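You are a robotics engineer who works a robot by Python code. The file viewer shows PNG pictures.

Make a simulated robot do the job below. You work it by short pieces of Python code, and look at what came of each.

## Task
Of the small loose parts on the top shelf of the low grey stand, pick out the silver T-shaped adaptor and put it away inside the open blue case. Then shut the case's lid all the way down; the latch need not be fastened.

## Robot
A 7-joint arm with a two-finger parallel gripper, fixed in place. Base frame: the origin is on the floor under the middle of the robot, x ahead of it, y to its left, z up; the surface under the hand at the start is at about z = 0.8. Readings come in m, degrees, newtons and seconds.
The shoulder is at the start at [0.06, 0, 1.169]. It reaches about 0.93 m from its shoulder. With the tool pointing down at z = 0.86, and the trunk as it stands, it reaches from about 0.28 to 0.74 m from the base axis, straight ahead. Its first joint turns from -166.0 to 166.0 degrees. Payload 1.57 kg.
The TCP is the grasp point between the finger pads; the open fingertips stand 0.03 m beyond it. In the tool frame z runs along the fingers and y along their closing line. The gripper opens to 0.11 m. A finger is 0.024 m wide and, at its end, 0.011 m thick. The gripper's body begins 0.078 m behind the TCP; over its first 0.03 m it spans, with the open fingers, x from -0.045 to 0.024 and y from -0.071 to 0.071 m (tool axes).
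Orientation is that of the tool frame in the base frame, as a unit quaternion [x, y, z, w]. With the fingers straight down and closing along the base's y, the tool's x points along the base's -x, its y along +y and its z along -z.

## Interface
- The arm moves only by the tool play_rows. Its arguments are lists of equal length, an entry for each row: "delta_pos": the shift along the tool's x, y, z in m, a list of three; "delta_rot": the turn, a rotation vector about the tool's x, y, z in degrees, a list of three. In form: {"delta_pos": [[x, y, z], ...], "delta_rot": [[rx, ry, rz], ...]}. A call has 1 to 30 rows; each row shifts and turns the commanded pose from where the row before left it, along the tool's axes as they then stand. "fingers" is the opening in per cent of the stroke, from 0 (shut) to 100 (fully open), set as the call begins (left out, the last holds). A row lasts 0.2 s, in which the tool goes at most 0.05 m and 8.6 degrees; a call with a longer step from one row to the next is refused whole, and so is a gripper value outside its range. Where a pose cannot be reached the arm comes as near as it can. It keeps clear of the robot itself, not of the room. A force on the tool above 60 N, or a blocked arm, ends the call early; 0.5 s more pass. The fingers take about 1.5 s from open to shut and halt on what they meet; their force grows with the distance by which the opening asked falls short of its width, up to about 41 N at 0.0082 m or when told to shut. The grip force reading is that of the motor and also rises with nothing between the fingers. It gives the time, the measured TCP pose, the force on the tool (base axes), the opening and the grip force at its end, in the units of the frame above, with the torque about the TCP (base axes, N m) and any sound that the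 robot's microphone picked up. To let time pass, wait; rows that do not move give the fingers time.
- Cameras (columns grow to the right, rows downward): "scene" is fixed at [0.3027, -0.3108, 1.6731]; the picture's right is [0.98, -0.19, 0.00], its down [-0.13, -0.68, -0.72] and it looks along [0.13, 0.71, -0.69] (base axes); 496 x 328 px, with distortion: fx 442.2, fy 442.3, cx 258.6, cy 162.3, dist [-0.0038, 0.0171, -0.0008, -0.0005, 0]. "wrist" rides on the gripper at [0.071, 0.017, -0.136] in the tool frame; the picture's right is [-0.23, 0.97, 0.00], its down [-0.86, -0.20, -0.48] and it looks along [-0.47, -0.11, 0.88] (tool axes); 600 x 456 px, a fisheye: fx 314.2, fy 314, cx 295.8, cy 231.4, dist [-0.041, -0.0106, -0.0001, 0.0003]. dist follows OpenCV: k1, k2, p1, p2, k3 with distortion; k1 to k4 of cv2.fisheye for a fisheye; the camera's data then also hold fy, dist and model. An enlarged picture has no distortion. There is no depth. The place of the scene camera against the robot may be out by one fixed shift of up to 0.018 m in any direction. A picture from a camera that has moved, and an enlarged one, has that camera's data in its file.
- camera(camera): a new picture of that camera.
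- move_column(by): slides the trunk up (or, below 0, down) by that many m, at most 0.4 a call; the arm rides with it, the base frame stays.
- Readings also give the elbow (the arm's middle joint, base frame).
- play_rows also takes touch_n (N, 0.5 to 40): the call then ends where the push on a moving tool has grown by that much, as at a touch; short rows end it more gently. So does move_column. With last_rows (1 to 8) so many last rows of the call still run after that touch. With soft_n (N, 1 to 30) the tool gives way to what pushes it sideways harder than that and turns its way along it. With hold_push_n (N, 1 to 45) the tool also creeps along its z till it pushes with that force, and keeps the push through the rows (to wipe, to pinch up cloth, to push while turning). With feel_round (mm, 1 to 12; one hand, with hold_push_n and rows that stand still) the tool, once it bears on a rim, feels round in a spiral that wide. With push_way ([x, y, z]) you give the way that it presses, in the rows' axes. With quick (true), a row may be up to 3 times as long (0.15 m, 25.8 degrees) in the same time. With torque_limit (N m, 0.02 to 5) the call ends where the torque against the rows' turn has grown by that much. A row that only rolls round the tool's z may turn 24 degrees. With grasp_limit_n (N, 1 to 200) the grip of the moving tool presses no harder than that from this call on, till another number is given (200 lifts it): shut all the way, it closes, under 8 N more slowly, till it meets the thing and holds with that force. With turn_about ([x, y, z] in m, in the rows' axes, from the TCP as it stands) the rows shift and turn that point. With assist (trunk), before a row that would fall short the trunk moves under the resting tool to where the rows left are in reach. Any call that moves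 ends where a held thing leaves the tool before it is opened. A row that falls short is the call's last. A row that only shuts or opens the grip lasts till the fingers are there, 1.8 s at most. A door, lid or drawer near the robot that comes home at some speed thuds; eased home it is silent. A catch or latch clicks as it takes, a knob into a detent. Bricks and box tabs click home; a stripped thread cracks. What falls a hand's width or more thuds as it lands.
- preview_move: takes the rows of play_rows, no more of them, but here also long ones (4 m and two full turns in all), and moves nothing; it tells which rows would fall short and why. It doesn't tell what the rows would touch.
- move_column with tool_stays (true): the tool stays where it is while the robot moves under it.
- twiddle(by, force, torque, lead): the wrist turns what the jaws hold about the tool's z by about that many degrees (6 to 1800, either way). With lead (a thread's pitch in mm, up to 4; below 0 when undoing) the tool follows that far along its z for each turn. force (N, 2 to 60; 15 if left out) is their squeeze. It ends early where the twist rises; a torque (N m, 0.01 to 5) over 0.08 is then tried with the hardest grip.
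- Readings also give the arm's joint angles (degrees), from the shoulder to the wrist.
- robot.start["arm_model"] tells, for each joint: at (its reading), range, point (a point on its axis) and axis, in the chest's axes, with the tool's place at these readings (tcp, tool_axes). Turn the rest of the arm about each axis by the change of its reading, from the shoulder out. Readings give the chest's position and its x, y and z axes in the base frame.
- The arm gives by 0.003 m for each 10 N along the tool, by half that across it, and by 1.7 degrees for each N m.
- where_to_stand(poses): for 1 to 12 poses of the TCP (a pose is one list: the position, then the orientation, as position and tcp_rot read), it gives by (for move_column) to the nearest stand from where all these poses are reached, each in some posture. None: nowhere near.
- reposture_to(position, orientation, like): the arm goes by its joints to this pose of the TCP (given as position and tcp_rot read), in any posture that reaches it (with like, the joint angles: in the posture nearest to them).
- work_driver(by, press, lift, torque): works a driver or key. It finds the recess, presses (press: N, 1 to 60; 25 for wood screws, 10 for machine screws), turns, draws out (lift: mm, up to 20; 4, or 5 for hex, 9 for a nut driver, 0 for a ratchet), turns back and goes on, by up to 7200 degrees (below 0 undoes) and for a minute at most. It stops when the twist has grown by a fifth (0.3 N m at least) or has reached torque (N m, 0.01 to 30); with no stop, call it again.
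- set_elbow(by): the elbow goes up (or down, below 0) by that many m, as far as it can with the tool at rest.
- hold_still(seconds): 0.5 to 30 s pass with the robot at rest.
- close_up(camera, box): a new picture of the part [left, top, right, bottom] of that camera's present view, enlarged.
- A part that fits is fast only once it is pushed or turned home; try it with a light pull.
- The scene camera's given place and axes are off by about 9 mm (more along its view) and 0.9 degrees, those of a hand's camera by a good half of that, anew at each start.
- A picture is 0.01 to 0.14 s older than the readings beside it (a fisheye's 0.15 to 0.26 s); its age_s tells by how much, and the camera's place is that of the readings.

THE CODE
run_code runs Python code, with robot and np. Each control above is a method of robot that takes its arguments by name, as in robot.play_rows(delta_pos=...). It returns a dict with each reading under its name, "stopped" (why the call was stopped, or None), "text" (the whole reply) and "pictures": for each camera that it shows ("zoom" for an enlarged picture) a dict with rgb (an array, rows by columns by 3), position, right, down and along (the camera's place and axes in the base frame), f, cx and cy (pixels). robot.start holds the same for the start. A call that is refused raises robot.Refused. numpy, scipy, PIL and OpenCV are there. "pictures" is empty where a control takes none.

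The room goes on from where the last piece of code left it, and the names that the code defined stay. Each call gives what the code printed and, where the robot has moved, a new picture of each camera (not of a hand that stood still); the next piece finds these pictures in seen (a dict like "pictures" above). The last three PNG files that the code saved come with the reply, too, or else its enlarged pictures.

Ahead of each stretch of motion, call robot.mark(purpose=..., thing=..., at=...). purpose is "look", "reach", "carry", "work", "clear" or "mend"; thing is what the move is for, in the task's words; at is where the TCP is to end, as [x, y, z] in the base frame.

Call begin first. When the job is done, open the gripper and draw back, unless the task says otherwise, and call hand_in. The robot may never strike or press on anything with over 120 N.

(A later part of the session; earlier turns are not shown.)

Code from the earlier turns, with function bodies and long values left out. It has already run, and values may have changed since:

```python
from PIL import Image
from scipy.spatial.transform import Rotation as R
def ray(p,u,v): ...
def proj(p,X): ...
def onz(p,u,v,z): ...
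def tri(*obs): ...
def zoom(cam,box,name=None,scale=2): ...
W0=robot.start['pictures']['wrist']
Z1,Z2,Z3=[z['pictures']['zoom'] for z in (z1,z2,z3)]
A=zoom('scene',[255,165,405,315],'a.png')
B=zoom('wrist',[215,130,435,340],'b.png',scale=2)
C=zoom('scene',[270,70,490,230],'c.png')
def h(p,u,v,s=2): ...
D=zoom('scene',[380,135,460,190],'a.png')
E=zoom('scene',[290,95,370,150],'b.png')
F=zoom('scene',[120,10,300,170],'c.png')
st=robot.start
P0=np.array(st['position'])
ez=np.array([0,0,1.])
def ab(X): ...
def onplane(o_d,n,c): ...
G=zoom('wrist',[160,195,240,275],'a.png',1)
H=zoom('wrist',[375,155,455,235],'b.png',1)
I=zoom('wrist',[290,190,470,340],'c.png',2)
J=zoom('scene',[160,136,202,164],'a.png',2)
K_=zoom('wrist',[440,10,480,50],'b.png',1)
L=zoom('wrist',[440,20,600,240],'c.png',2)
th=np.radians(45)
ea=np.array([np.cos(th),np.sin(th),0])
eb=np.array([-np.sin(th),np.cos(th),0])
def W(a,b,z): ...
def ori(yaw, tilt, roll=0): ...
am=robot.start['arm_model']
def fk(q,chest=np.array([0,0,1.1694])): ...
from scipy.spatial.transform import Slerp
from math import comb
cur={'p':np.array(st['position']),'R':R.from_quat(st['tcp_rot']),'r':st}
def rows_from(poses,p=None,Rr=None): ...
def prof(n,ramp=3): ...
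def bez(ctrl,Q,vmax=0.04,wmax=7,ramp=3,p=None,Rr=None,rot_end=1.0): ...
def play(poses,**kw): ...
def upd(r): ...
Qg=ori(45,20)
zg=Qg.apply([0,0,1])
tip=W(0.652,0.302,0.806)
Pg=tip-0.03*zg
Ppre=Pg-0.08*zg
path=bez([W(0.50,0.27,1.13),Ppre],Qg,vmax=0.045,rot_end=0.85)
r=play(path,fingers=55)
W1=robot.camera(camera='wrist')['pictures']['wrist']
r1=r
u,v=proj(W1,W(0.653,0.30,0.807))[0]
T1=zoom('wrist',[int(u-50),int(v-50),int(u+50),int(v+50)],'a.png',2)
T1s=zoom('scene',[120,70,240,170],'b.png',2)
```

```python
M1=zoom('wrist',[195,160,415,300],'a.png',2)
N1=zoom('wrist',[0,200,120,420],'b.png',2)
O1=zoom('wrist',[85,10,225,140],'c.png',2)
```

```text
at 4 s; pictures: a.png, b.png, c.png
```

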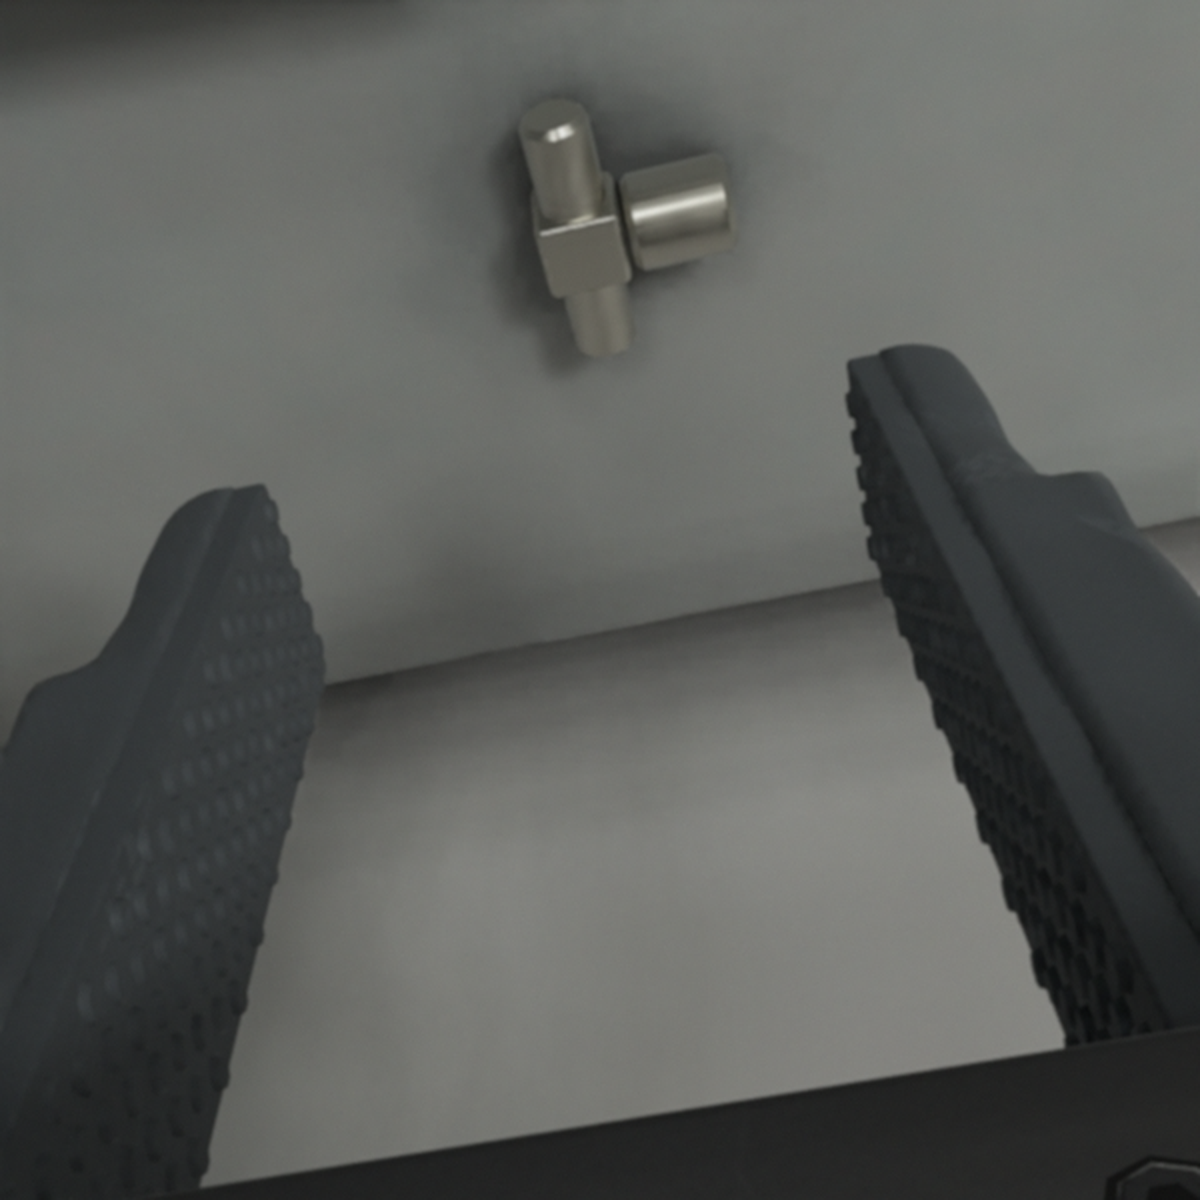

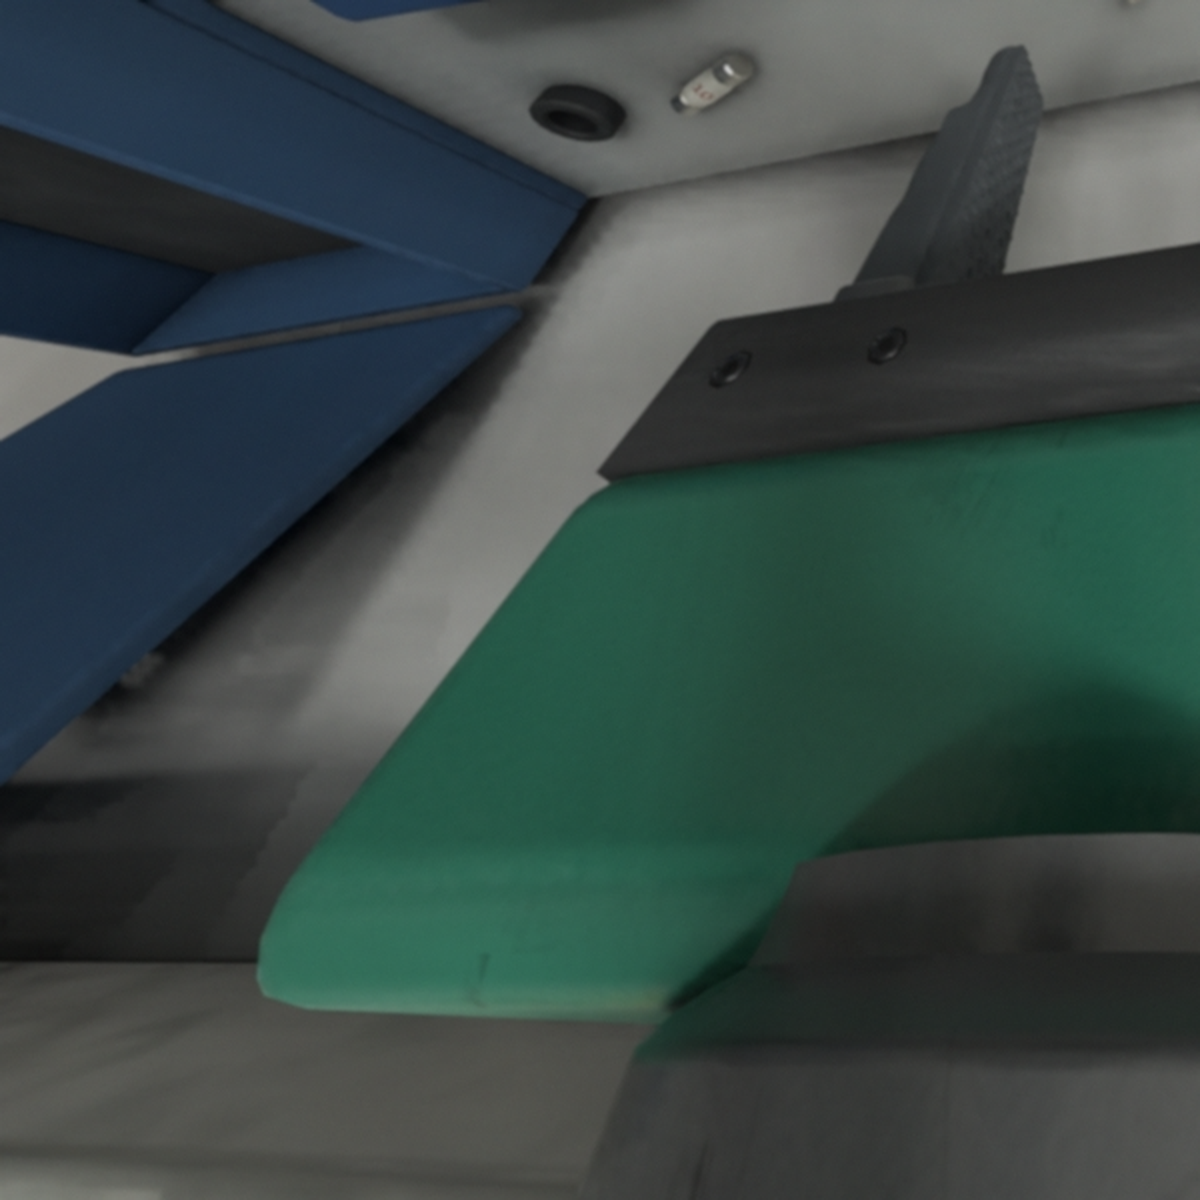

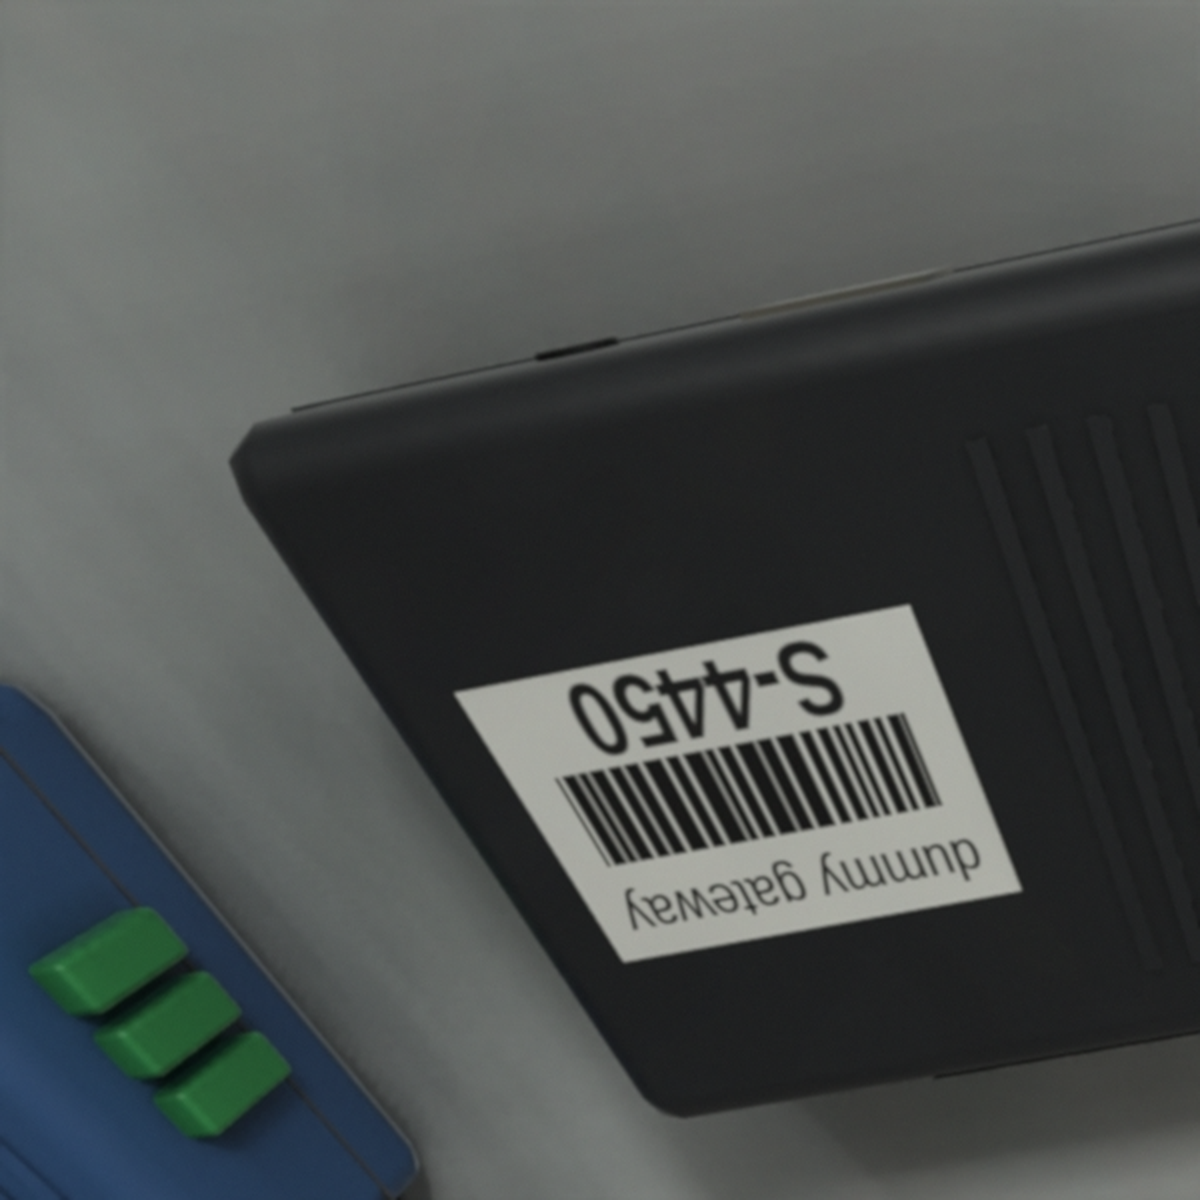

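```python
O1s=zoom('scene',[140,150,250,222],'a.png',2)
Image.fromarray(Z3['rgb']).resize((1200,1200),Image.LANCZOS).save('b.png')
F1s=zoom('scene',[150,112,204,148],'c.png',2)
```

```text
at 4 s; pictures: a.png, b.png, c.png
```

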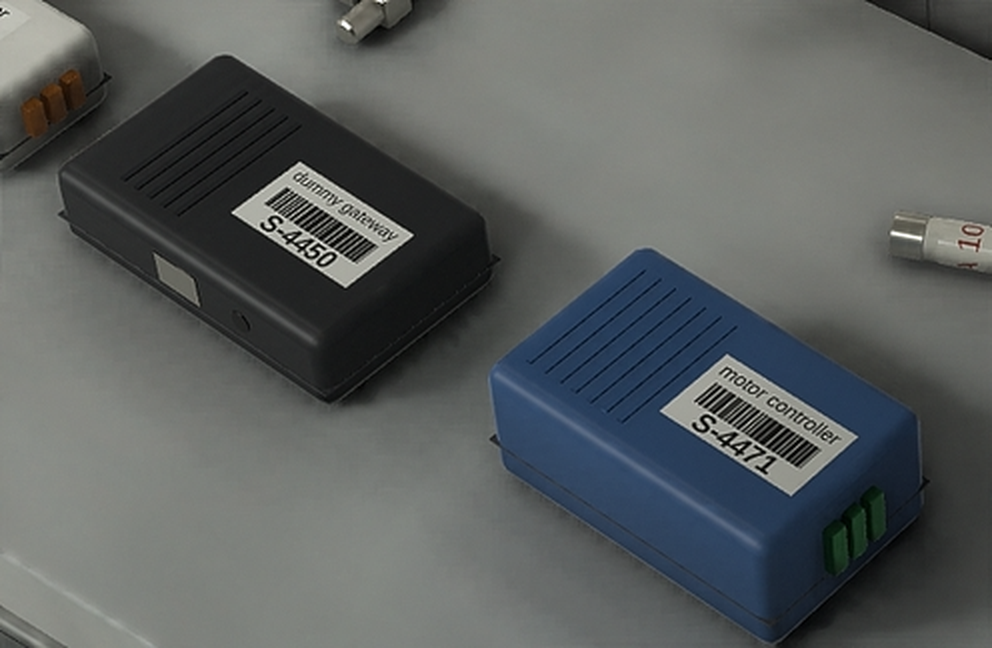

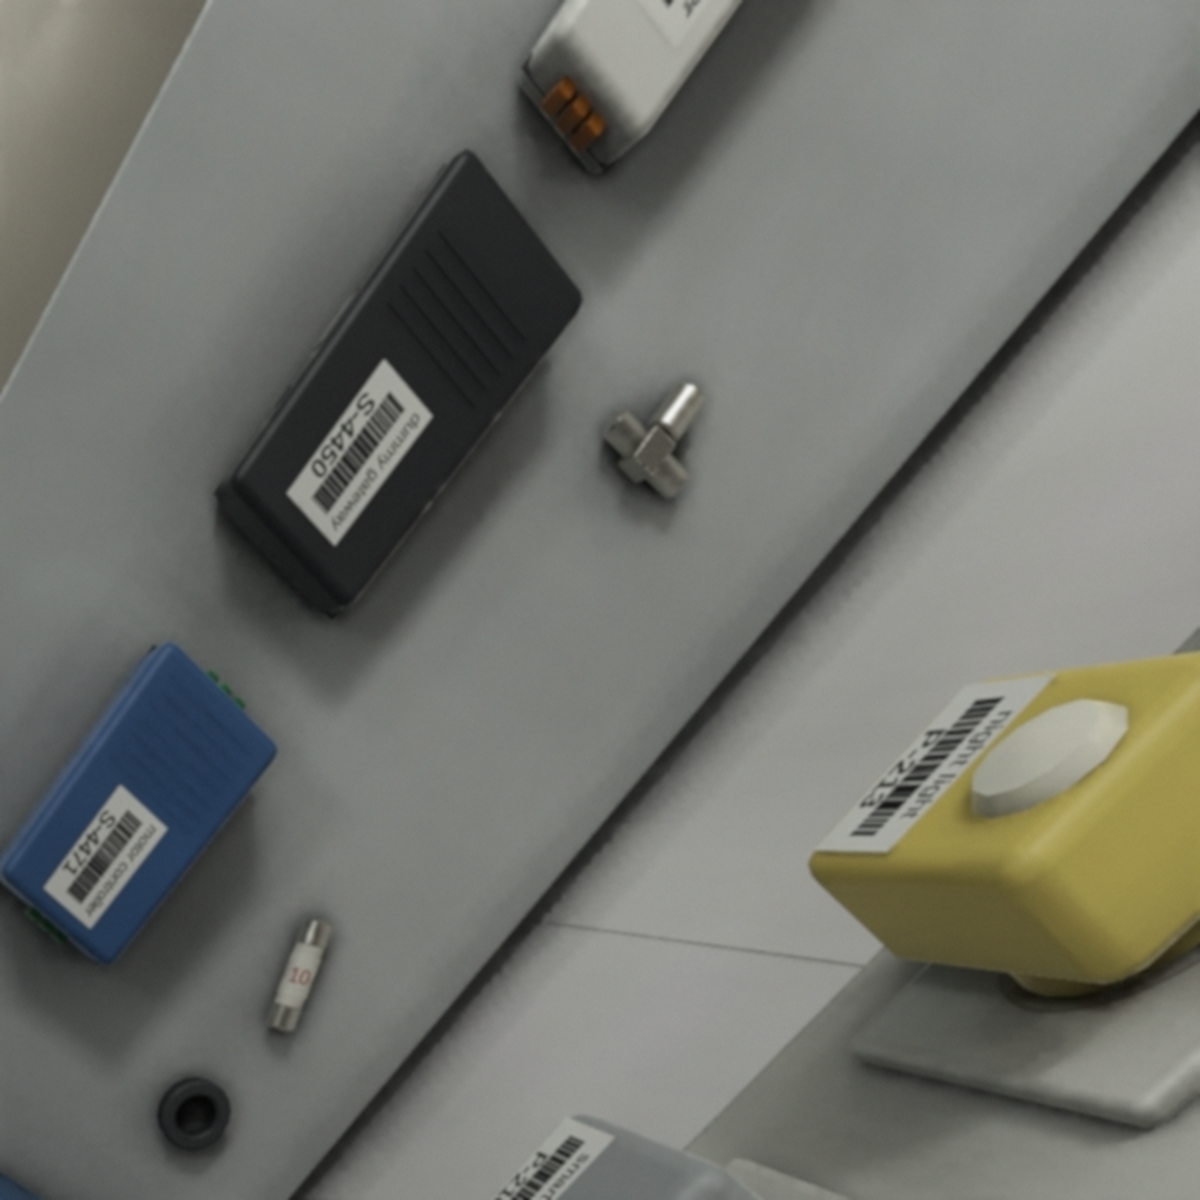

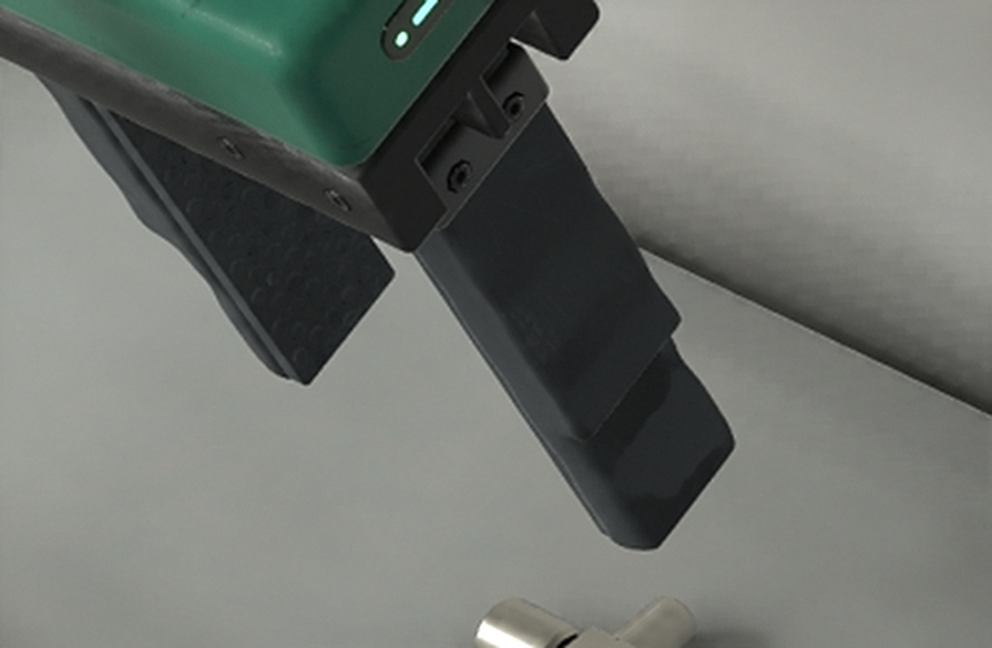

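```python
from scipy.optimize import least_squares
# observations: name -> list of (view key, picture, u, v)
def o(k,p,u,v,s=2): return (k,)+h(p,u,v,s)
OBS={
'k1':[o('s',O1s,232,211),o(0,Z3,386,358),o(1,O1,910,604)],
'k2':[o('s',O1s,345,288),o(0,Z3,286,494),o(1,O1,453,692)],
'k3':[o('s',O1s,414,235),o(0,Z3,334,546),o(1,O1,624,963)],
'k4':[o('s',O1s,300,162),o(0,Z3,433,415),o(1,O1,1023,891)],
'b1':[o('s',O1s,660,411),o(0,Z3,121,785)],
'b2':[o('s',O1s,792,495),o(0,Z3,43,888)],
'b3':[o('s',O1s,858,437),o(0,Z3,90,928)],
'b4':[o('s',O1s,727,354),o(0,Z3,168,828)],
'c1':[o('s',J,470,299),o(0,K_,249,340,1),o(1,T1,739,481)],
'c2':[o('s',J,529,253),o(0,K_,274,367,1),o(1,T1,772,612)],
'c3':[o('s',J,592,284),o(0,K_,242,410,1),o(1,T1,610,651)],
'c4':[o('s',J,533,331),o(0,K_,217,383,1),o(1,T1,576,517)],
'near':[o('s',J,430,410),o(1,T1,600,257)],
'ring':[o('s',A,245,97),o(0,B,894,148),o(1,N1,577,118)],
'BL':[o('s',A,426,25),o(0,B,941,468),o(1,N1,524,289)],
'BR':[o('s',A,905,238),o(0,B,508,969)],
'FL':[o('s',A,223,258),o(0,B,458,126)],
'p1':[o('s',C,102,160),o(0,B,1003,592)],
'p2':[o('s',E,111,225),o(0,I,561,523)],
'p3':[o('s',E,459,367),o(0,I,343,762)],
'p4':[o('s',E,650,444),o(0,I,238,873)],
'p5':[o('s',E,472,274),o(0,I,357,832)],
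'y1':[o('s',T1s,743,76),o(0,Z3,817,850)],
}
TOOLP={0:(P0,R.from_quat(st['tcp_rot'])),1:(np.array(r1['position']),R.from_quat(r1['tcp_rot']))}
# fingertip pad corners: (tool pose key, sx, sy, width, obs)
FO=[(1,1,-1,.0609,o(1,M1,265,485)),(1,1,1,.0609,o(1,M1,848,361)),(1,-1,-1,.0609,o(1,M1,326,672)),
    (0,1,-1,.1101,o(0,G,329,172,1)),(0,-1,-1,.1101,o(0,G,423,403,1)),(0,1,1,.1101,o(0,H,155,198,1)),
    (1,1,1,.0609,o('s',F1s,306,385)),(1,-1,1,.0609,o('s',F1s,396,273)),(0,1,1,.1101,o('s',F,572,261))]
def corr(p,e):
    Cm=np.stack([p['right'],p['down'],p['along']],1);Cn=Cm@R.from_rotvec(e[3:]).as_matrix()
    q=dict(p);q['position']=np.array(p['position'])+Cm@e[:3];q['right'],q['down'],q['along']=Cn.T;return q
def ang(p,u,v,X):
    oo,d=ray(p,u,v);w=X-oo;return np.cross(d,w/np.linalg.norm(w))
def BA(extra=None):
    names=list(OBS);X0=np.array([tri(*[x[1:] for x in OBS[n]])[0] for n in names]);keys=list(TOOLP)
    def unpack(x): return x[:6],x[6:12],x[12:15],{k:x[15+6*i:21+6*i] for i,k in enumerate(keys)},dict(zip(names,x[15+6*len(keys):].reshape(-1,3)))
    def f(x):
        es,ew,ft,ev,X=unpack(x);res=[es[:3]/[.007,.007,.01],es[3:]/np.radians(.6),ew[:3]/[.003,.003,.004],ew[3:]/np.radians(.35),ft/[.0005,.0005,.0007]]
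        for k in keys: res+=[ev[k][:3]/.0006,ev[k][3:]/np.radians(.12)]
        for n in names:
            for k,p,u,v in OBS[n]: res.append(ang(corr(p,es if k=='s' else ew+ev[k]),u,v,X[n])/(.0006 if k=='s' else .001))
        for tk,sx,sy,w,(k,p,u,v) in FO:
            Xf=TOOLP[tk][0]+TOOLP[tk][1].apply([sx*(.012+ft[0]),sy*(w/2+ft[1]),.03+ft[2]])
            res.append(ang(corr(p,es if k=='s' else ew),u,v,Xf)/(.001 if k=='s' else .0015))
        res.append(np.array([X['BL'][2]-X['BR'][2],X['BL'][2]-X['FL'][2]])/.002)
        return np.concatenate(res)
    s=least_squares(f,np.r_[np.zeros(15+6*len(keys)),X0.ravel()],x_scale=.001,loss='soft_l1')
    es,ew,ft,ev,X=unpack(s.x)
    print('cost',s.cost,len(s.fun),'max',np.abs(s.fun).max());print('scene',es[:3].round(4),np.degrees(es[3:]).round(2),'wrist',ew[:3].round(4),np.degrees(ew[3:]).round(2),ft.round(4))
    for n in names: print(n,ab(X[n]))
    return es,ew,ev,X
es,ew,ev,X=BA()
```

```text
cost 75.63163351280565 224 max 17.092499924198812
scene [-0.006  -0.0009 -0.019 ] [-0.1  -0.74  0.17] wrist [-0.0026 -0.0033  0.0057] [ 0.4  -0.18 -0.41] [-0.0001  0.0011 -0.0001]
k1 [0.5234 0.2588 0.8318]
k2 [0.5195 0.2087 0.8311]
k3 [0.5476 0.2065 0.8311]
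k4 [0.5514 0.2565 0.8313]
b1 [0.5246 0.0919 0.8459]
b2 [0.52   0.0416 0.8471]
b3 [0.5481 0.0399 0.8459]
b4 [0.5524 0.09   0.8457]
c1 [0.6338 0.3092 0.8131]
c2 [0.6447 0.3095 0.8125]
c3 [0.6446 0.2985 0.813 ]
c4 [0.6338 0.2987 0.813 ]
near [0.6191 0.3037 0.8081]
ring [0.6562 0.0003 0.811 ]
BL [ 0.7301 -0.0818  0.8634]
BR [ 0.7303 -0.3787  0.8644]
FL [ 0.5123 -0.0788  0.8627]
p1 [ 0.6212 -0.048   1.1184]
p2 [ 0.6196 -0.0834  1.1212]
p3 [ 0.6199 -0.1525  1.1209]
p4 [ 0.6192 -0.1888  1.1214]
p5 [ 0.6198 -0.1528  1.1411]
y1 [0.6208 0.1275 1.1212]
at 4 s; pictures: none, as the robot has not moved
```

```python
def CC(k,p): return corr(p,es if k=='s' else ew+ev.get(k,0))
def report():
    for n in OBS:
        print(n,[(k,round(float(np.linalg.norm(ang(CC(k,p),u,v,X[n])))*1000,1)) for k,p,u,v in OBS[n]])
    for tk,sx,sy,w,(k,p,u,v) in FO:
        Xf=TOOLP[tk][0]+TOOLP[tk][1].apply([sx*.012,sy*(w/2+.001),.03])
        print(tk,sx,sy,k,((proj(corr(p,es if k=='s' else ew),Xf)[0]-[u,v])/p['f']*1000).round(1))
report()
for k,p in ((0,W0),(1,W1),(1,T1)):
    t,Q=TOOLP[k];print(Q.inv().apply(p['position']-t).round(4),Q.inv().apply(p['along']).round(4),Q.inv().apply(p['right']).round(4))
```

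```text
k1 [('s', 0.3), (0, 0.5), (1, 0.3)]
k2 [('s', 0.5), (0, 0.7), (1, 0.1)]
k3 [('s', 0.4), (0, 0.7), (1, 0.2)]
k4 [('s', 0.1), (0, 0.1), (1, 0.0)]
b1 [('s', 0.3), (0, 0.4)]
b2 [('s', 0.1), (0, 0.2)]
b3 [('s', 0.2), (0, 0.3)]
b4 [('s', 0.1), (0, 0.2)]
c1 [('s', 0.1), (0, 0.4), (1, 0.1)]
c2 [('s', 0.1), (0, 0.2), (1, 0.0)]
c3 [('s', 0.1), (0, 0.2), (1, 0.0)]
c4 [('s', 0.1), (0, 0.5), (1, 0.1)]
near [('s', 0.1), (1, 0.0)]
ring [('s', 1.7), (0, 0.8), (1, 0.3)]
BL [('s', 0.9), (0, 0.9), (1, 0.4)]
BR [('s', 0.6), (0, 1.1)]
FL [('s', 1.2), (0, 17.1)]
p1 [('s', 1.4), (0, 1.2)]
p2 [('s', 0.2), (0, 0.2)]
p3 [('s', 0.3), (0, 0.4)]
p4 [('s', 0.3), (0, 0.3)]
p5 [('s', 0.3), (0, 0.3)]
y1 [('s', 0.7), (0, 0.6)]
1 1 -1 1 [11.   3.5]
1 1 1 1 [9.8 5. ]
1 -1 -1 1 [11.7  3.5]
0 1 -1 0 [-5.8 -1.4]
0 -1 -1 0 [-3.3  0.4]
0 1 1 0 [-10.2  -2.3]
1 1 1 s [ 0. -0.]
1 -1 1 s [ 0.  -0.5]
0 1 1 s [-0.8  2. ]
[ 0.0722  0.0182 -0.1346] [-0.4692 -0.1101  0.8762] [-0.2298  0.9731 -0.0008]
[ 0.0731  0.0152 -0.1344] [-0.465  -0.1087  0.8786] [-0.2264  0.974   0.0008]
[ 0.0731  0.0152 -0.1344] [-0.465  -0.1087  0.8786] [-0.2264  0.974   0.0008]
at 4 s; pictures: none, as the robot has not moved
```

```python
al=np.array([-0.467,-0.1094,0.8774]);al/=np.linalg.norm(al);ri=np.array([-0.228,0.9736,0]);ri-=al*(ri@al);ri/=np.linalg.norm(ri)
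Ct=np.stack([ri,np.cross(al,ri),al],1);ct=np.array([0.0714,0.0167,-0.1357])
def toolfrom(p,r=None):
    Q=R.from_matrix(np.stack([p['right'],p['down'],p['along']],1)@Ct.T);return p['position']-Q.apply(ct),Q
TOOLP={0:toolfrom(W0),1:toolfrom(W1)}
print(ab(TOOLP[1][0]),ab(r1['position']),ab(fk(r1['joint angles'],np.array(r1['chest position']))[1]),ab(Ppre))
OBS['FL']=[o('s',A,223,258),o(0,B,449,143)]
es,ew,ev,X=BA();report()
c=CC(1,T1)
for n,uv in dict(stem1=(975,345),stem2=(1008,540),near=(600,257),far=(718,755)).items(): print(n,ab(onz(*h(c,*uv),X['near'][2])))
print('post',ab(tri(h(CC('s',F),247,424),h(CC(0,L),738,473))[0]))
print('case bottom BL',ab(onplane(ray(*h(CC(1,N1),588,197)),eb,ab(X['BL'])[1])))
print('case bottom FL',ab(onplane(ray(*h(CC('s',A),223,328)),ea,ab(X['FL'])[0])))
```

```text
[0.6148 0.3002 0.9051] [0.6162 0.3016 0.9071] [0.6155 0.3011 0.9078] [0.6144 0.302  0.9094]
cost 29.78844891200106 224 max 8.25422434229245
scene [-0.0073  0.0002 -0.0188] [-0.1  -0.64 -0.01] wrist [-0.0029 -0.0052  0.0079] [ 0.27 -0.06 -0.51] [-0.0002  0.0008 -0.0001]
k1 [0.5241 0.2584 0.8286]
k2 [0.5203 0.2082 0.828 ]
k3 [0.5484 0.2061 0.828 ]
k4 [0.552  0.2562 0.8281]
b1 [0.5256 0.0916 0.8427]
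b2 [0.5212 0.0412 0.8439]
b3 [0.5494 0.0396 0.8428]
b4 [0.5535 0.0897 0.8425]
c1 [0.6347 0.3092 0.8098]
c2 [0.6456 0.3095 0.8093]
c3 [0.6455 0.2985 0.8098]
c4 [0.6347 0.2986 0.8098]
near [0.62   0.3037 0.8046]
ring [0.6577 0.0001 0.8084]
BL [ 0.7317 -0.0818  0.8612]
BR [ 0.7331 -0.3795  0.862 ]
FL [ 0.5104 -0.0814  0.864 ]
p1 [ 0.6218 -0.0477  1.1165]
p2 [ 0.6202 -0.0832  1.1193]
p3 [ 0.6209 -0.1523  1.119 ]
p4 [ 0.6202 -0.1886  1.1195]
p5 [ 0.6207 -0.1525  1.1393]
y1 [0.6207 0.1276 1.1193]
k1 [('s', 0.2), (0, 0.6), (1, 0.3)]
k2 [('s', 0.6), (0, 0.7), (1, 0.1)]
k3 [('s', 0.4), (0, 0.6), (1, 0.2)]
k4 [('s', 0.1), (0, 0.1), (1, 0.1)]
b1 [('s', 0.4), (0, 0.5)]
b2 [('s', 0.2), (0, 0.3)]
b3 [('s', 0.3), (0, 0.4)]
b4 [('s', 0.2), (0, 0.3)]
c1 [('s', 0.1), (0, 0.4), (1, 0.1)]
c2 [('s', 0.2), (0, 0.3), (1, 0.0)]
c3 [('s', 0.2), (0, 0.3), (1, 0.1)]
c4 [('s', 0.2), (0, 0.5), (1, 0.1)]
near [('s', 0.1), (1, 0.1)]
ring [('s', 1.6), (0, 0.7), (1, 0.3)]
BL [('s', 1.2), (0, 1.0), (1, 0.2)]
BR [('s', 0.6), (0, 1.1)]
FL [('s', 1.3), (0, 8.3)]
p1 [('s', 1.3), (0, 1.2)]
p2 [('s', 0.3), (0, 0.3)]
p3 [('s', 0.2), (0, 0.3)]
p4 [('s', 0.2), (0, 0.2)]
p5 [('s', 0.2), (0, 0.2)]
y1 [('s', 0.7), (0, 0.5)]
1 1 -1 1 [-1.8 -1.5]
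1 1 1 1 [ 0.6 -0.9]
1 -1 -1 1 [ 0.  -0.4]
0 1 -1 0 [-2.1 -1. ]
0 -1 -1 0 [0.  2.1]
0 1 1 0 [ 1.6 -0.7]
1 1 1 s [-0.4  0.6]
1 -1 1 s [-0.4  0.1]
0 1 1 s [-1.   0.2]
stem1 [0.6321 0.3255 0.8046]
stem2 [0.6474 0.3257 0.8046]
near [0.6201 0.3037 0.8046]
far [0.6601 0.3036 0.8046]
post [0.7684 0.5805 0.7297]
case bottom BL [ 0.7318 -0.0818  0.8001]
case bottom FL [ 0.5104 -0.0832  0.8031]
at 4 s; pictures: none, as the robot has not moved
```

```python
cur['p']=W(0.6155,0.301,0.907);cur['R']=Qg
Pg=W(0.6435,0.3126,0.8060)-0.03*zg
robot.mark(purpose='reach',thing='silver T-shaped adaptor',at=Pg.tolist())
r=play(bez([Pg-0.035*zg,Pg],Qg,vmax=0.018,ramp=2.5))
r2=r;W2=robot.camera(camera='wrist')['pictures']['wrist']
M2=zoom('wrist',[215,130,395,290],'a.png',2)
T2s=zoom('scene',[150,122,210,162],'b.png',2)
```

```text
clock: 5.4
position: [0.2261, 0.6705, 0.8373]
tcp_rot: [-0.375, 0.91, 0.064, 0.163]
wrist_force: [0.8, 0.0, 0.3]
moment: [-0.02, -0.02, 0.01]
width: 0.0609
grip_force: 0.1
joint angles: [-82.1, 64.8, 6.0, 55.3, 15.4, 36.7, 26.3]
elbow: [0.1005, 0.2977, 1.2503]
joints allow a turn about the tool's z of: [140.0, -190.0]
trunk travel left (down, up): [-0.576, 0.014]
chest position: [0.0, -0.0001, 1.1688]
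chest axes: [[1.0, 0.0, 0.0], [0.0, 1.0, -0.0002], [0.0, 0.0002, 1.0]]
ab [0.634  0.3142 0.8373]
at 5 s; pictures: scene, wrist, a.png, b.png
```

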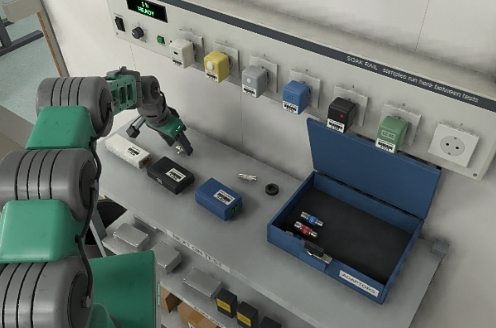

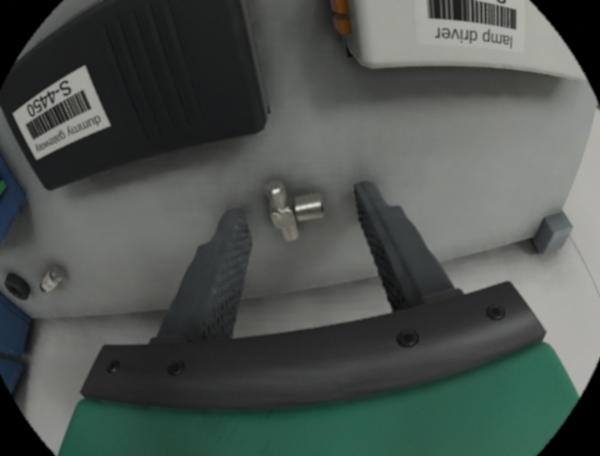

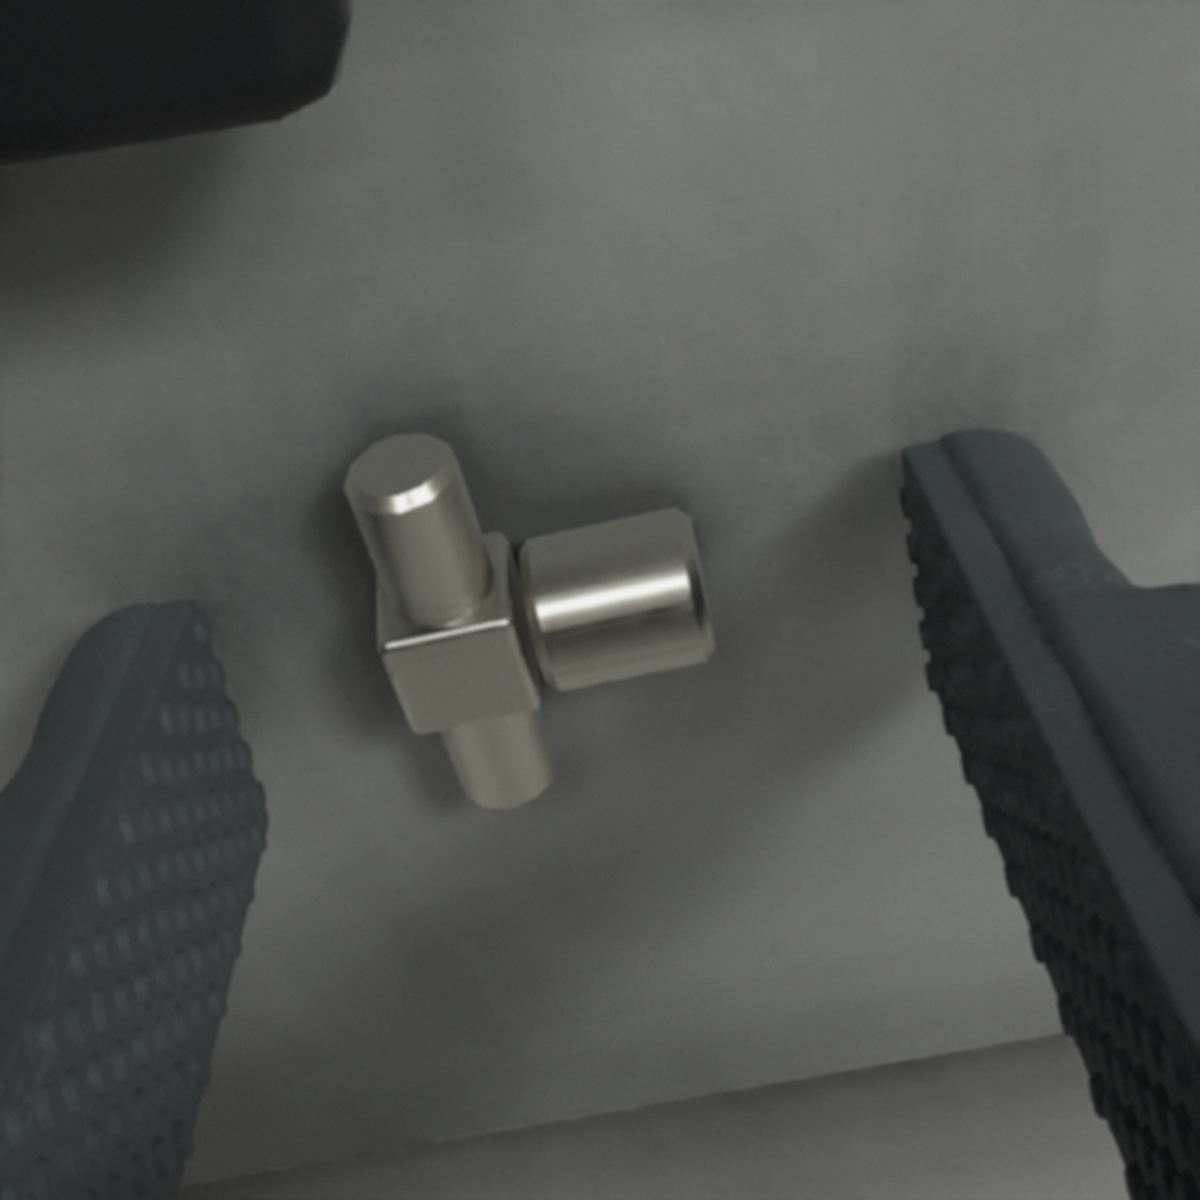

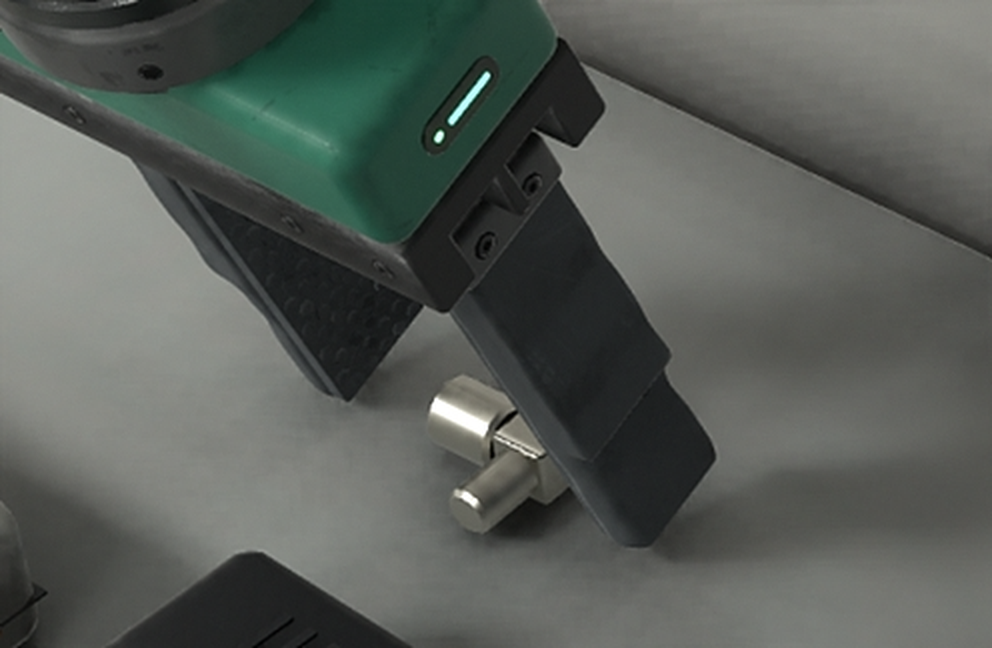

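```python
TOOLP[2]=toolfrom(W2)
print(ab(TOOLP[2][0]),ab(fk(r2['joint angles'],np.array(r2['chest position']))[1]),ab(Pg))
OBS['c1'].append(o(2,M2,508,623));OBS['c2'].append(o(2,M2,537,706));OBS['c3'].append(o(2,M2,417,731));OBS['c4'].append(o(2,M2,386,648));OBS['near'].append(o(2,M2,398,466))
FO+=[(2,1,1,.0609,o('s',T2s,348,402))]
OBS['FL']=[o('s',A,223,258),o(0,B,447,152)]
es,ew,ev,X=BA()
for n in ['c1','c2','c3','c4','near']: print(n,TOOLP[2][1].inv().apply(X[n]-TOOLP[2][0]).round(4))
print(ev)
```

```text
[0.6327 0.315  0.8367] [0.6333 0.3138 0.8376] [0.6332 0.3126 0.8342]
cost 30.08295794874754 248 max 3.720847709890368
scene [-0.0063  0.0017 -0.0178] [ 0.02 -0.71 -0.03] wrist [-0.0032 -0.0052  0.0077] [ 0.25  0.05 -0.48] [-0.0002  0.0008 -0.0001]
k1 [0.5245 0.2591 0.8294]
k2 [0.5208 0.209  0.8287]
k3 [0.5488 0.2069 0.8287]
k4 [0.5524 0.2569 0.829 ]
b1 [0.5262 0.0923 0.8432]
b2 [0.5218 0.042  0.8443]
b3 [0.5499 0.0403 0.8432]
b4 [0.554  0.0905 0.843 ]
c1 [0.635  0.31   0.8108]
c2 [0.6457 0.3102 0.8108]
c3 [0.6456 0.2992 0.8111]
c4 [0.6349 0.2993 0.811 ]
near [0.6205 0.3044 0.8052]
ring [0.6584 0.0011 0.8088]
BL [ 0.7323 -0.0809  0.8615]
BR [ 0.7338 -0.3783  0.8623]
FL [ 0.5101 -0.0814  0.8657]
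p1 [ 0.622  -0.0472  1.1167]
p2 [ 0.6205 -0.0827  1.1194]
p3 [ 0.6211 -0.1518  1.1191]
p4 [ 0.6205 -0.1881  1.1196]
p5 [ 0.6209 -0.1521  1.1394]
y1 [0.6208 0.1281 1.1196]
c1 [ 0.0067 -0.0049  0.0251]
c2 [-0.0034 -0.0047  0.0288]
c3 [-0.0034 -0.0157  0.0285]
c4 [ 0.0067 -0.0156  0.025 ]
near [ 0.0222 -0.0106  0.0255]
{0: array([-0.00014706, -0.00050358,  0.00008235,  0.00132424, -0.00011063, -0.0008487 ]), 1: array([ 0.00057237,  0.00037885, -0.00022478, -0.00112892,  0.00105098, -0.00001134]), 2: array([-0.00064647, -0.00063622,  0.00012332,  0.00118279, -0.00098709, -0.00010534])}
at 5 s; pictures: none, as the robot has not moved
```

```python
cur['R']=Qg
Pg2=cur['p']+W(0.002,-0.002,-0.0048)
robot.mark(purpose='reach',thing='silver T-shaped adaptor',at=Pg2.tolist())
r=play([(Pg2,Qg)])
if abs(r['wrist_force'][2])<6:
    r=robot.play_rows(delta_pos=[[0,0,0]],delta_rot=[[0,0,0]],fingers=0,grasp_limit_n=20);upd(r)
M3=zoom('wrist',[215,130,395,290],'a.png',1)
T3s=zoom('scene',[150,122,210,162],'b.png',2)
```

```text
clock: 5.8
position: [0.2268, 0.6697, 0.8328]
tcp_rot: [-0.375, 0.91, 0.065, 0.163]
wrist_force: [-0.2, 0.5, 0.0]
moment: [-0.05, -0.03, 0.01]
width: 0.0609
grip_force: 0.0
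joint angles: [-81.9, 65.4, 6.0, 55.0, 15.2, 36.4, 26.1]
elbow: [0.1022, 0.2978, 1.2488]
joints allow a turn about the tool's z of: [140.0, -190.0]
trunk travel left (down, up): [-0.576, 0.014]
chest position: [0.0001, -0.0001, 1.1689]
chest axes: [[1.0, 0.0, -0.0001], [0.0, 1.0, -0.0002], [0.0001, 0.0002, 1.0]]
ab [0.6339 0.3132 0.8328]
clock: 8.0
position: [0.2271, 0.6696, 0.8327]
tcp_rot: [-0.376, 0.91, 0.067, 0.163]
wrist_force: [-0.3, -1.4, 3.8]
mean force: [-0.37, -0.5, 2.79]
moment: [-0.01, -0.02, 0.02]
width: 0.0262
grip_force: 17.3
joint angles: [-81.8, 65.3, 6.1, 55.0, 15.1, 36.2, 26.2]
elbow: [0.1022, 0.2978, 1.2488]
joints allow a turn about the tool's z of: [140.0, -190.0]
trunk travel left (down, up): [-0.576, 0.014]
chest position: [-0.0001, -0.0004, 1.1688]
chest axes: [[1.0, -0.0001, 0.0001], [0.0001, 1.0, 0.0001], [-0.0001, -0.0001, 1.0]]
ab [0.6341 0.3129 0.8327]
at 8 s; pictures: scene, wrist, a.png, b.png
```

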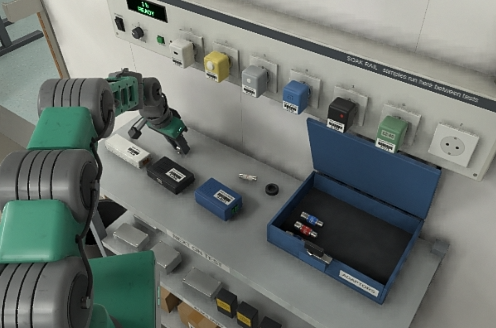

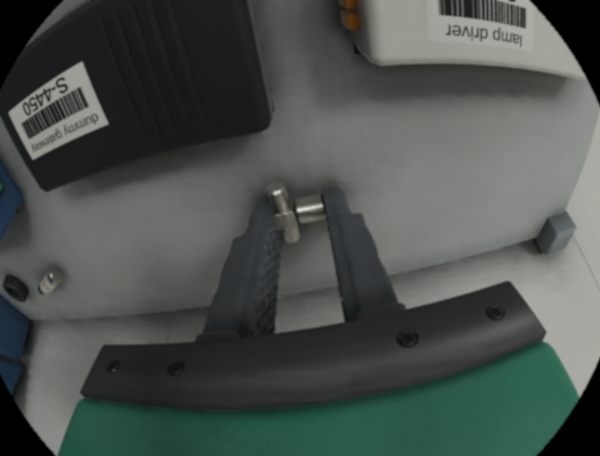

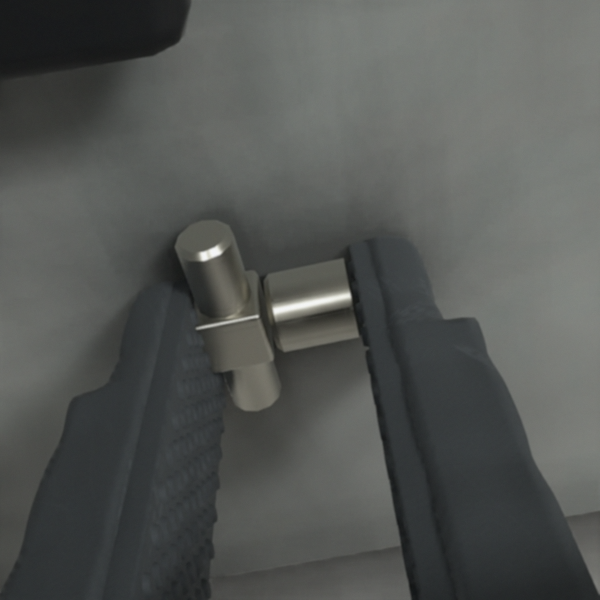

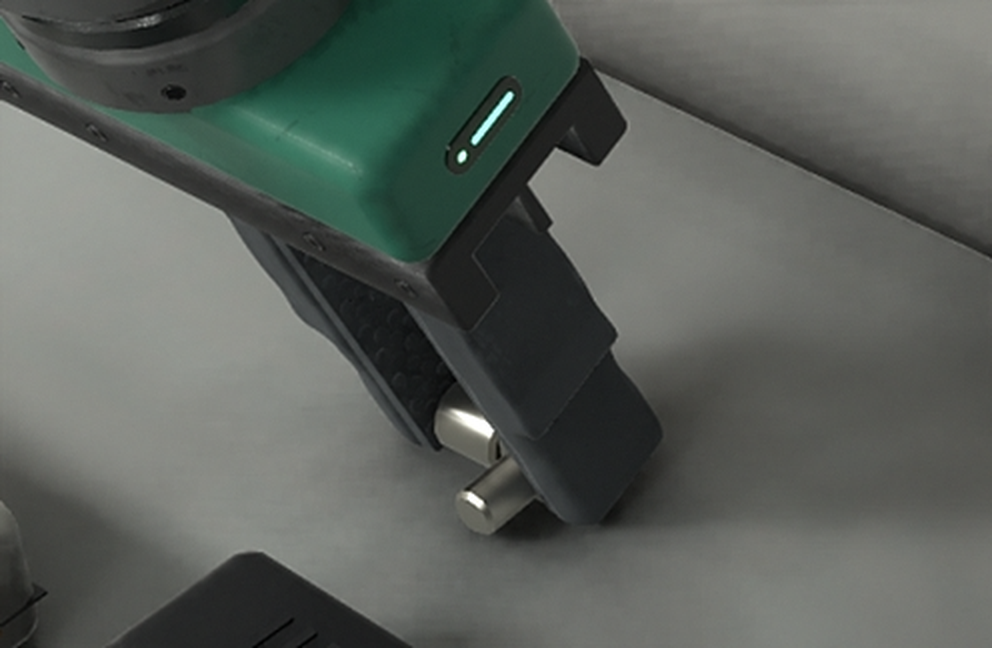

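```python
def T(*obs):
    Xp,e=tri(*[(CC(k,p),u,v) for k,p,u,v in obs]);return ab(Xp),e
print('floor BL',T(o('s',A,422,92),o(0,B,862,447)))
print('floor BR',T(o(1,N1,215,273),o(0,B,500,880)))
print('red',T(o('s',A,390,280),o(0,B,506,380)),'blue end',T(o('s',A,462,259),o(0,B,548,474)))
print('latch top L',T(o('s',A,392,328),o(0,B,258,415)),'R',T(o('s',A,468,370),o(0,B,203,525)))
print('latch blade',T(o('s',A,505,403),o(0,B,190,548)),T(o('s',A,492,422),o(0,B,165,535)))
for n,ob,b in [('TL in',o('s',E,218,298),-0.081),('TL out',o('s',E,240,262),-0.081),('TR in',o('s',D,728,478),-0.3785),('TR out',o('s',D,750,425),-0.3785),('bot L',o('s',C,227,399),-0.081),('bot R',o('s',C,680,603),-0.3785)]:
    print(n,ab(onplane(ray(CC('s',ob[1]),*ob[2:]),eb,b)))
cur['R']=Qg
Pp=W(0.615,-0.265,0.818)-0.03*zg;Ppp=Pp-0.05*zg
path=bez([W(0.585,0.313,0.98),W(0.55,0.25,1.0),W(0.55,-0.22,1.03),Ppp-0.12*zg,Ppp],Qg,vmax=0.045,ramp=4)
print(len(path));print(np.array([ab(p) for p,_ in path]))
print(robot.preview_move(**rows_from(path+[(Pp,Qg)]))['text'])
```

```text
floor BL (array([ 0.7151, -0.0948,  0.827 ]), [0.0034, 0.0034])
floor BR (array([ 0.7255, -0.3704,  0.8113]), [0.0005, 0.0005])
red (array([ 0.5808, -0.1498,  0.8232]), [0.0017, 0.0017]) blue end (array([ 0.6185, -0.1752,  0.8211]), [0.0019, 0.0019])
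latch top L (array([ 0.4999, -0.1883,  0.8968]), [0.0028, 0.0028]) R (array([ 0.5014, -0.2337,  0.8983]), [0.0004, 0.0004])
latch blade (array([ 0.5044, -0.2536,  0.8822]), [0.0004, 0.0004]) (array([ 0.4932, -0.2536,  0.8808]), [0.0007, 0.0007])
TL in [ 0.6671 -0.081   1.0719]
TL out [ 0.6748 -0.081   1.0754]
TR in [ 0.673  -0.3785  1.064 ]
TR out [ 0.6748 -0.3785  1.0749]
bot L [ 0.7307 -0.081   0.8699]
bot R [ 0.7405 -0.3785  0.8609]
20
[[ 0.6316  0.3128  0.8402]
 [ 0.6252  0.3119  0.8581]
 [ 0.6147  0.3068  0.8861]
 [ 0.6003  0.2887  0.9203]
 [ 0.5876  0.2554  0.9473]
 [ 0.5785  0.2153  0.9652]
 [ 0.5718  0.1726  0.9775]
 [ 0.5668  0.1289  0.9863]
 [ 0.5629  0.0846  0.9927]
 [ 0.5599  0.04    0.9971]
 [ 0.5577 -0.0048  0.9998]
 [ 0.5562 -0.0497  1.0008]
 [ 0.5554 -0.0946  0.9998]
 [ 0.5556 -0.1394  0.9962]
 [ 0.5571 -0.1836  0.9886]
 [ 0.5612 -0.2255  0.9734]
 [ 0.5696 -0.2548  0.9459]
 [ 0.5787 -0.2635  0.9185]
 [ 0.585  -0.2649  0.9006]
 [ 0.5876 -0.265   0.8932]]
every row is in reach
at 8 s; pictures: scene, wrist
```

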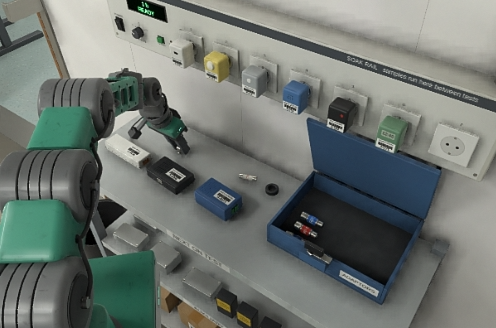

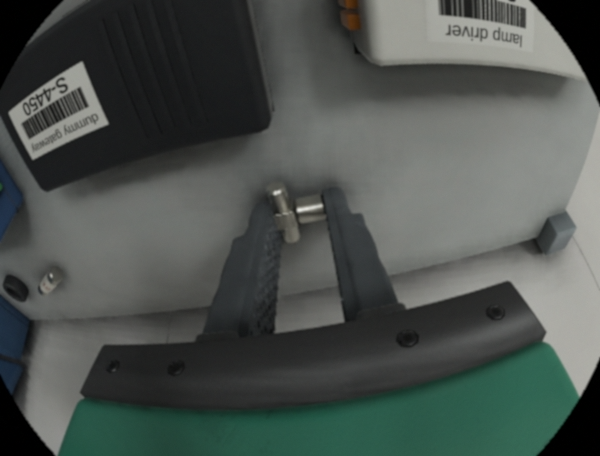

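```python
Pp=W(0.615,-0.265,0.818)-0.03*zg;Ppp=Pp+0.016*ez
path=bez([W(0.59,0.313,0.98),W(0.55,0.25,1.0),W(0.55,-0.22,1.03),Ppp-0.16*zg,Ppp],Qg,vmax=0.045,ramp=4)
print(np.array([ab(p) for p,_ in path])[-9:])
robot.mark(purpose='carry',thing='silver T-shaped adaptor',at=Pp.tolist())
r=play(path);r3=r
W3=robot.camera(camera='wrist')['pictures']['wrist']
M4=zoom('wrist',[215,130,395,290],'a.png',1)
T4s=zoom('scene',[275,185,405,305],'b.png',2)
```

```text
[[ 0.5582 -0.0823  0.9996]
 [ 0.5588 -0.1259  0.9961]
 [ 0.5608 -0.169   0.9888]
 [ 0.5653 -0.2101  0.9748]
 [ 0.574  -0.244   0.9491]
 [ 0.586  -0.2604  0.9144]
 [ 0.5958 -0.2643  0.8869]
 [ 0.6021 -0.265   0.8694]
 [ 0.6047 -0.265   0.8622]]
clock: 12.6
position: [0.6167, 0.2411, 0.8618]
tcp_rot: [-0.376, 0.91, 0.066, 0.162]
wrist_force: [-0.3, -0.2, 0.5]
moment: [-0.03, 0.02, -0.01]
width: 0.0262
grip_force: 17.3
joint angles: [-18.7, 40.4, 17.5, 80.1, -9.5, 23.5, -21.1]
elbow: [0.3004, 0.0821, 1.3403]
joints allow a turn about the tool's z of: [190.0, -150.0]
trunk travel left (down, up): [-0.576, 0.014]
chest position: [0.0, -0.0002, 1.1688]
chest axes: [[1.0, 0.0, 0.0], [0.0, 1.0, -0.0001], [0.0, 0.0001, 1.0]]
ab [ 0.6066 -0.2656  0.8618]
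at 13 s; pictures: scene, wrist, a.png, b.png
```

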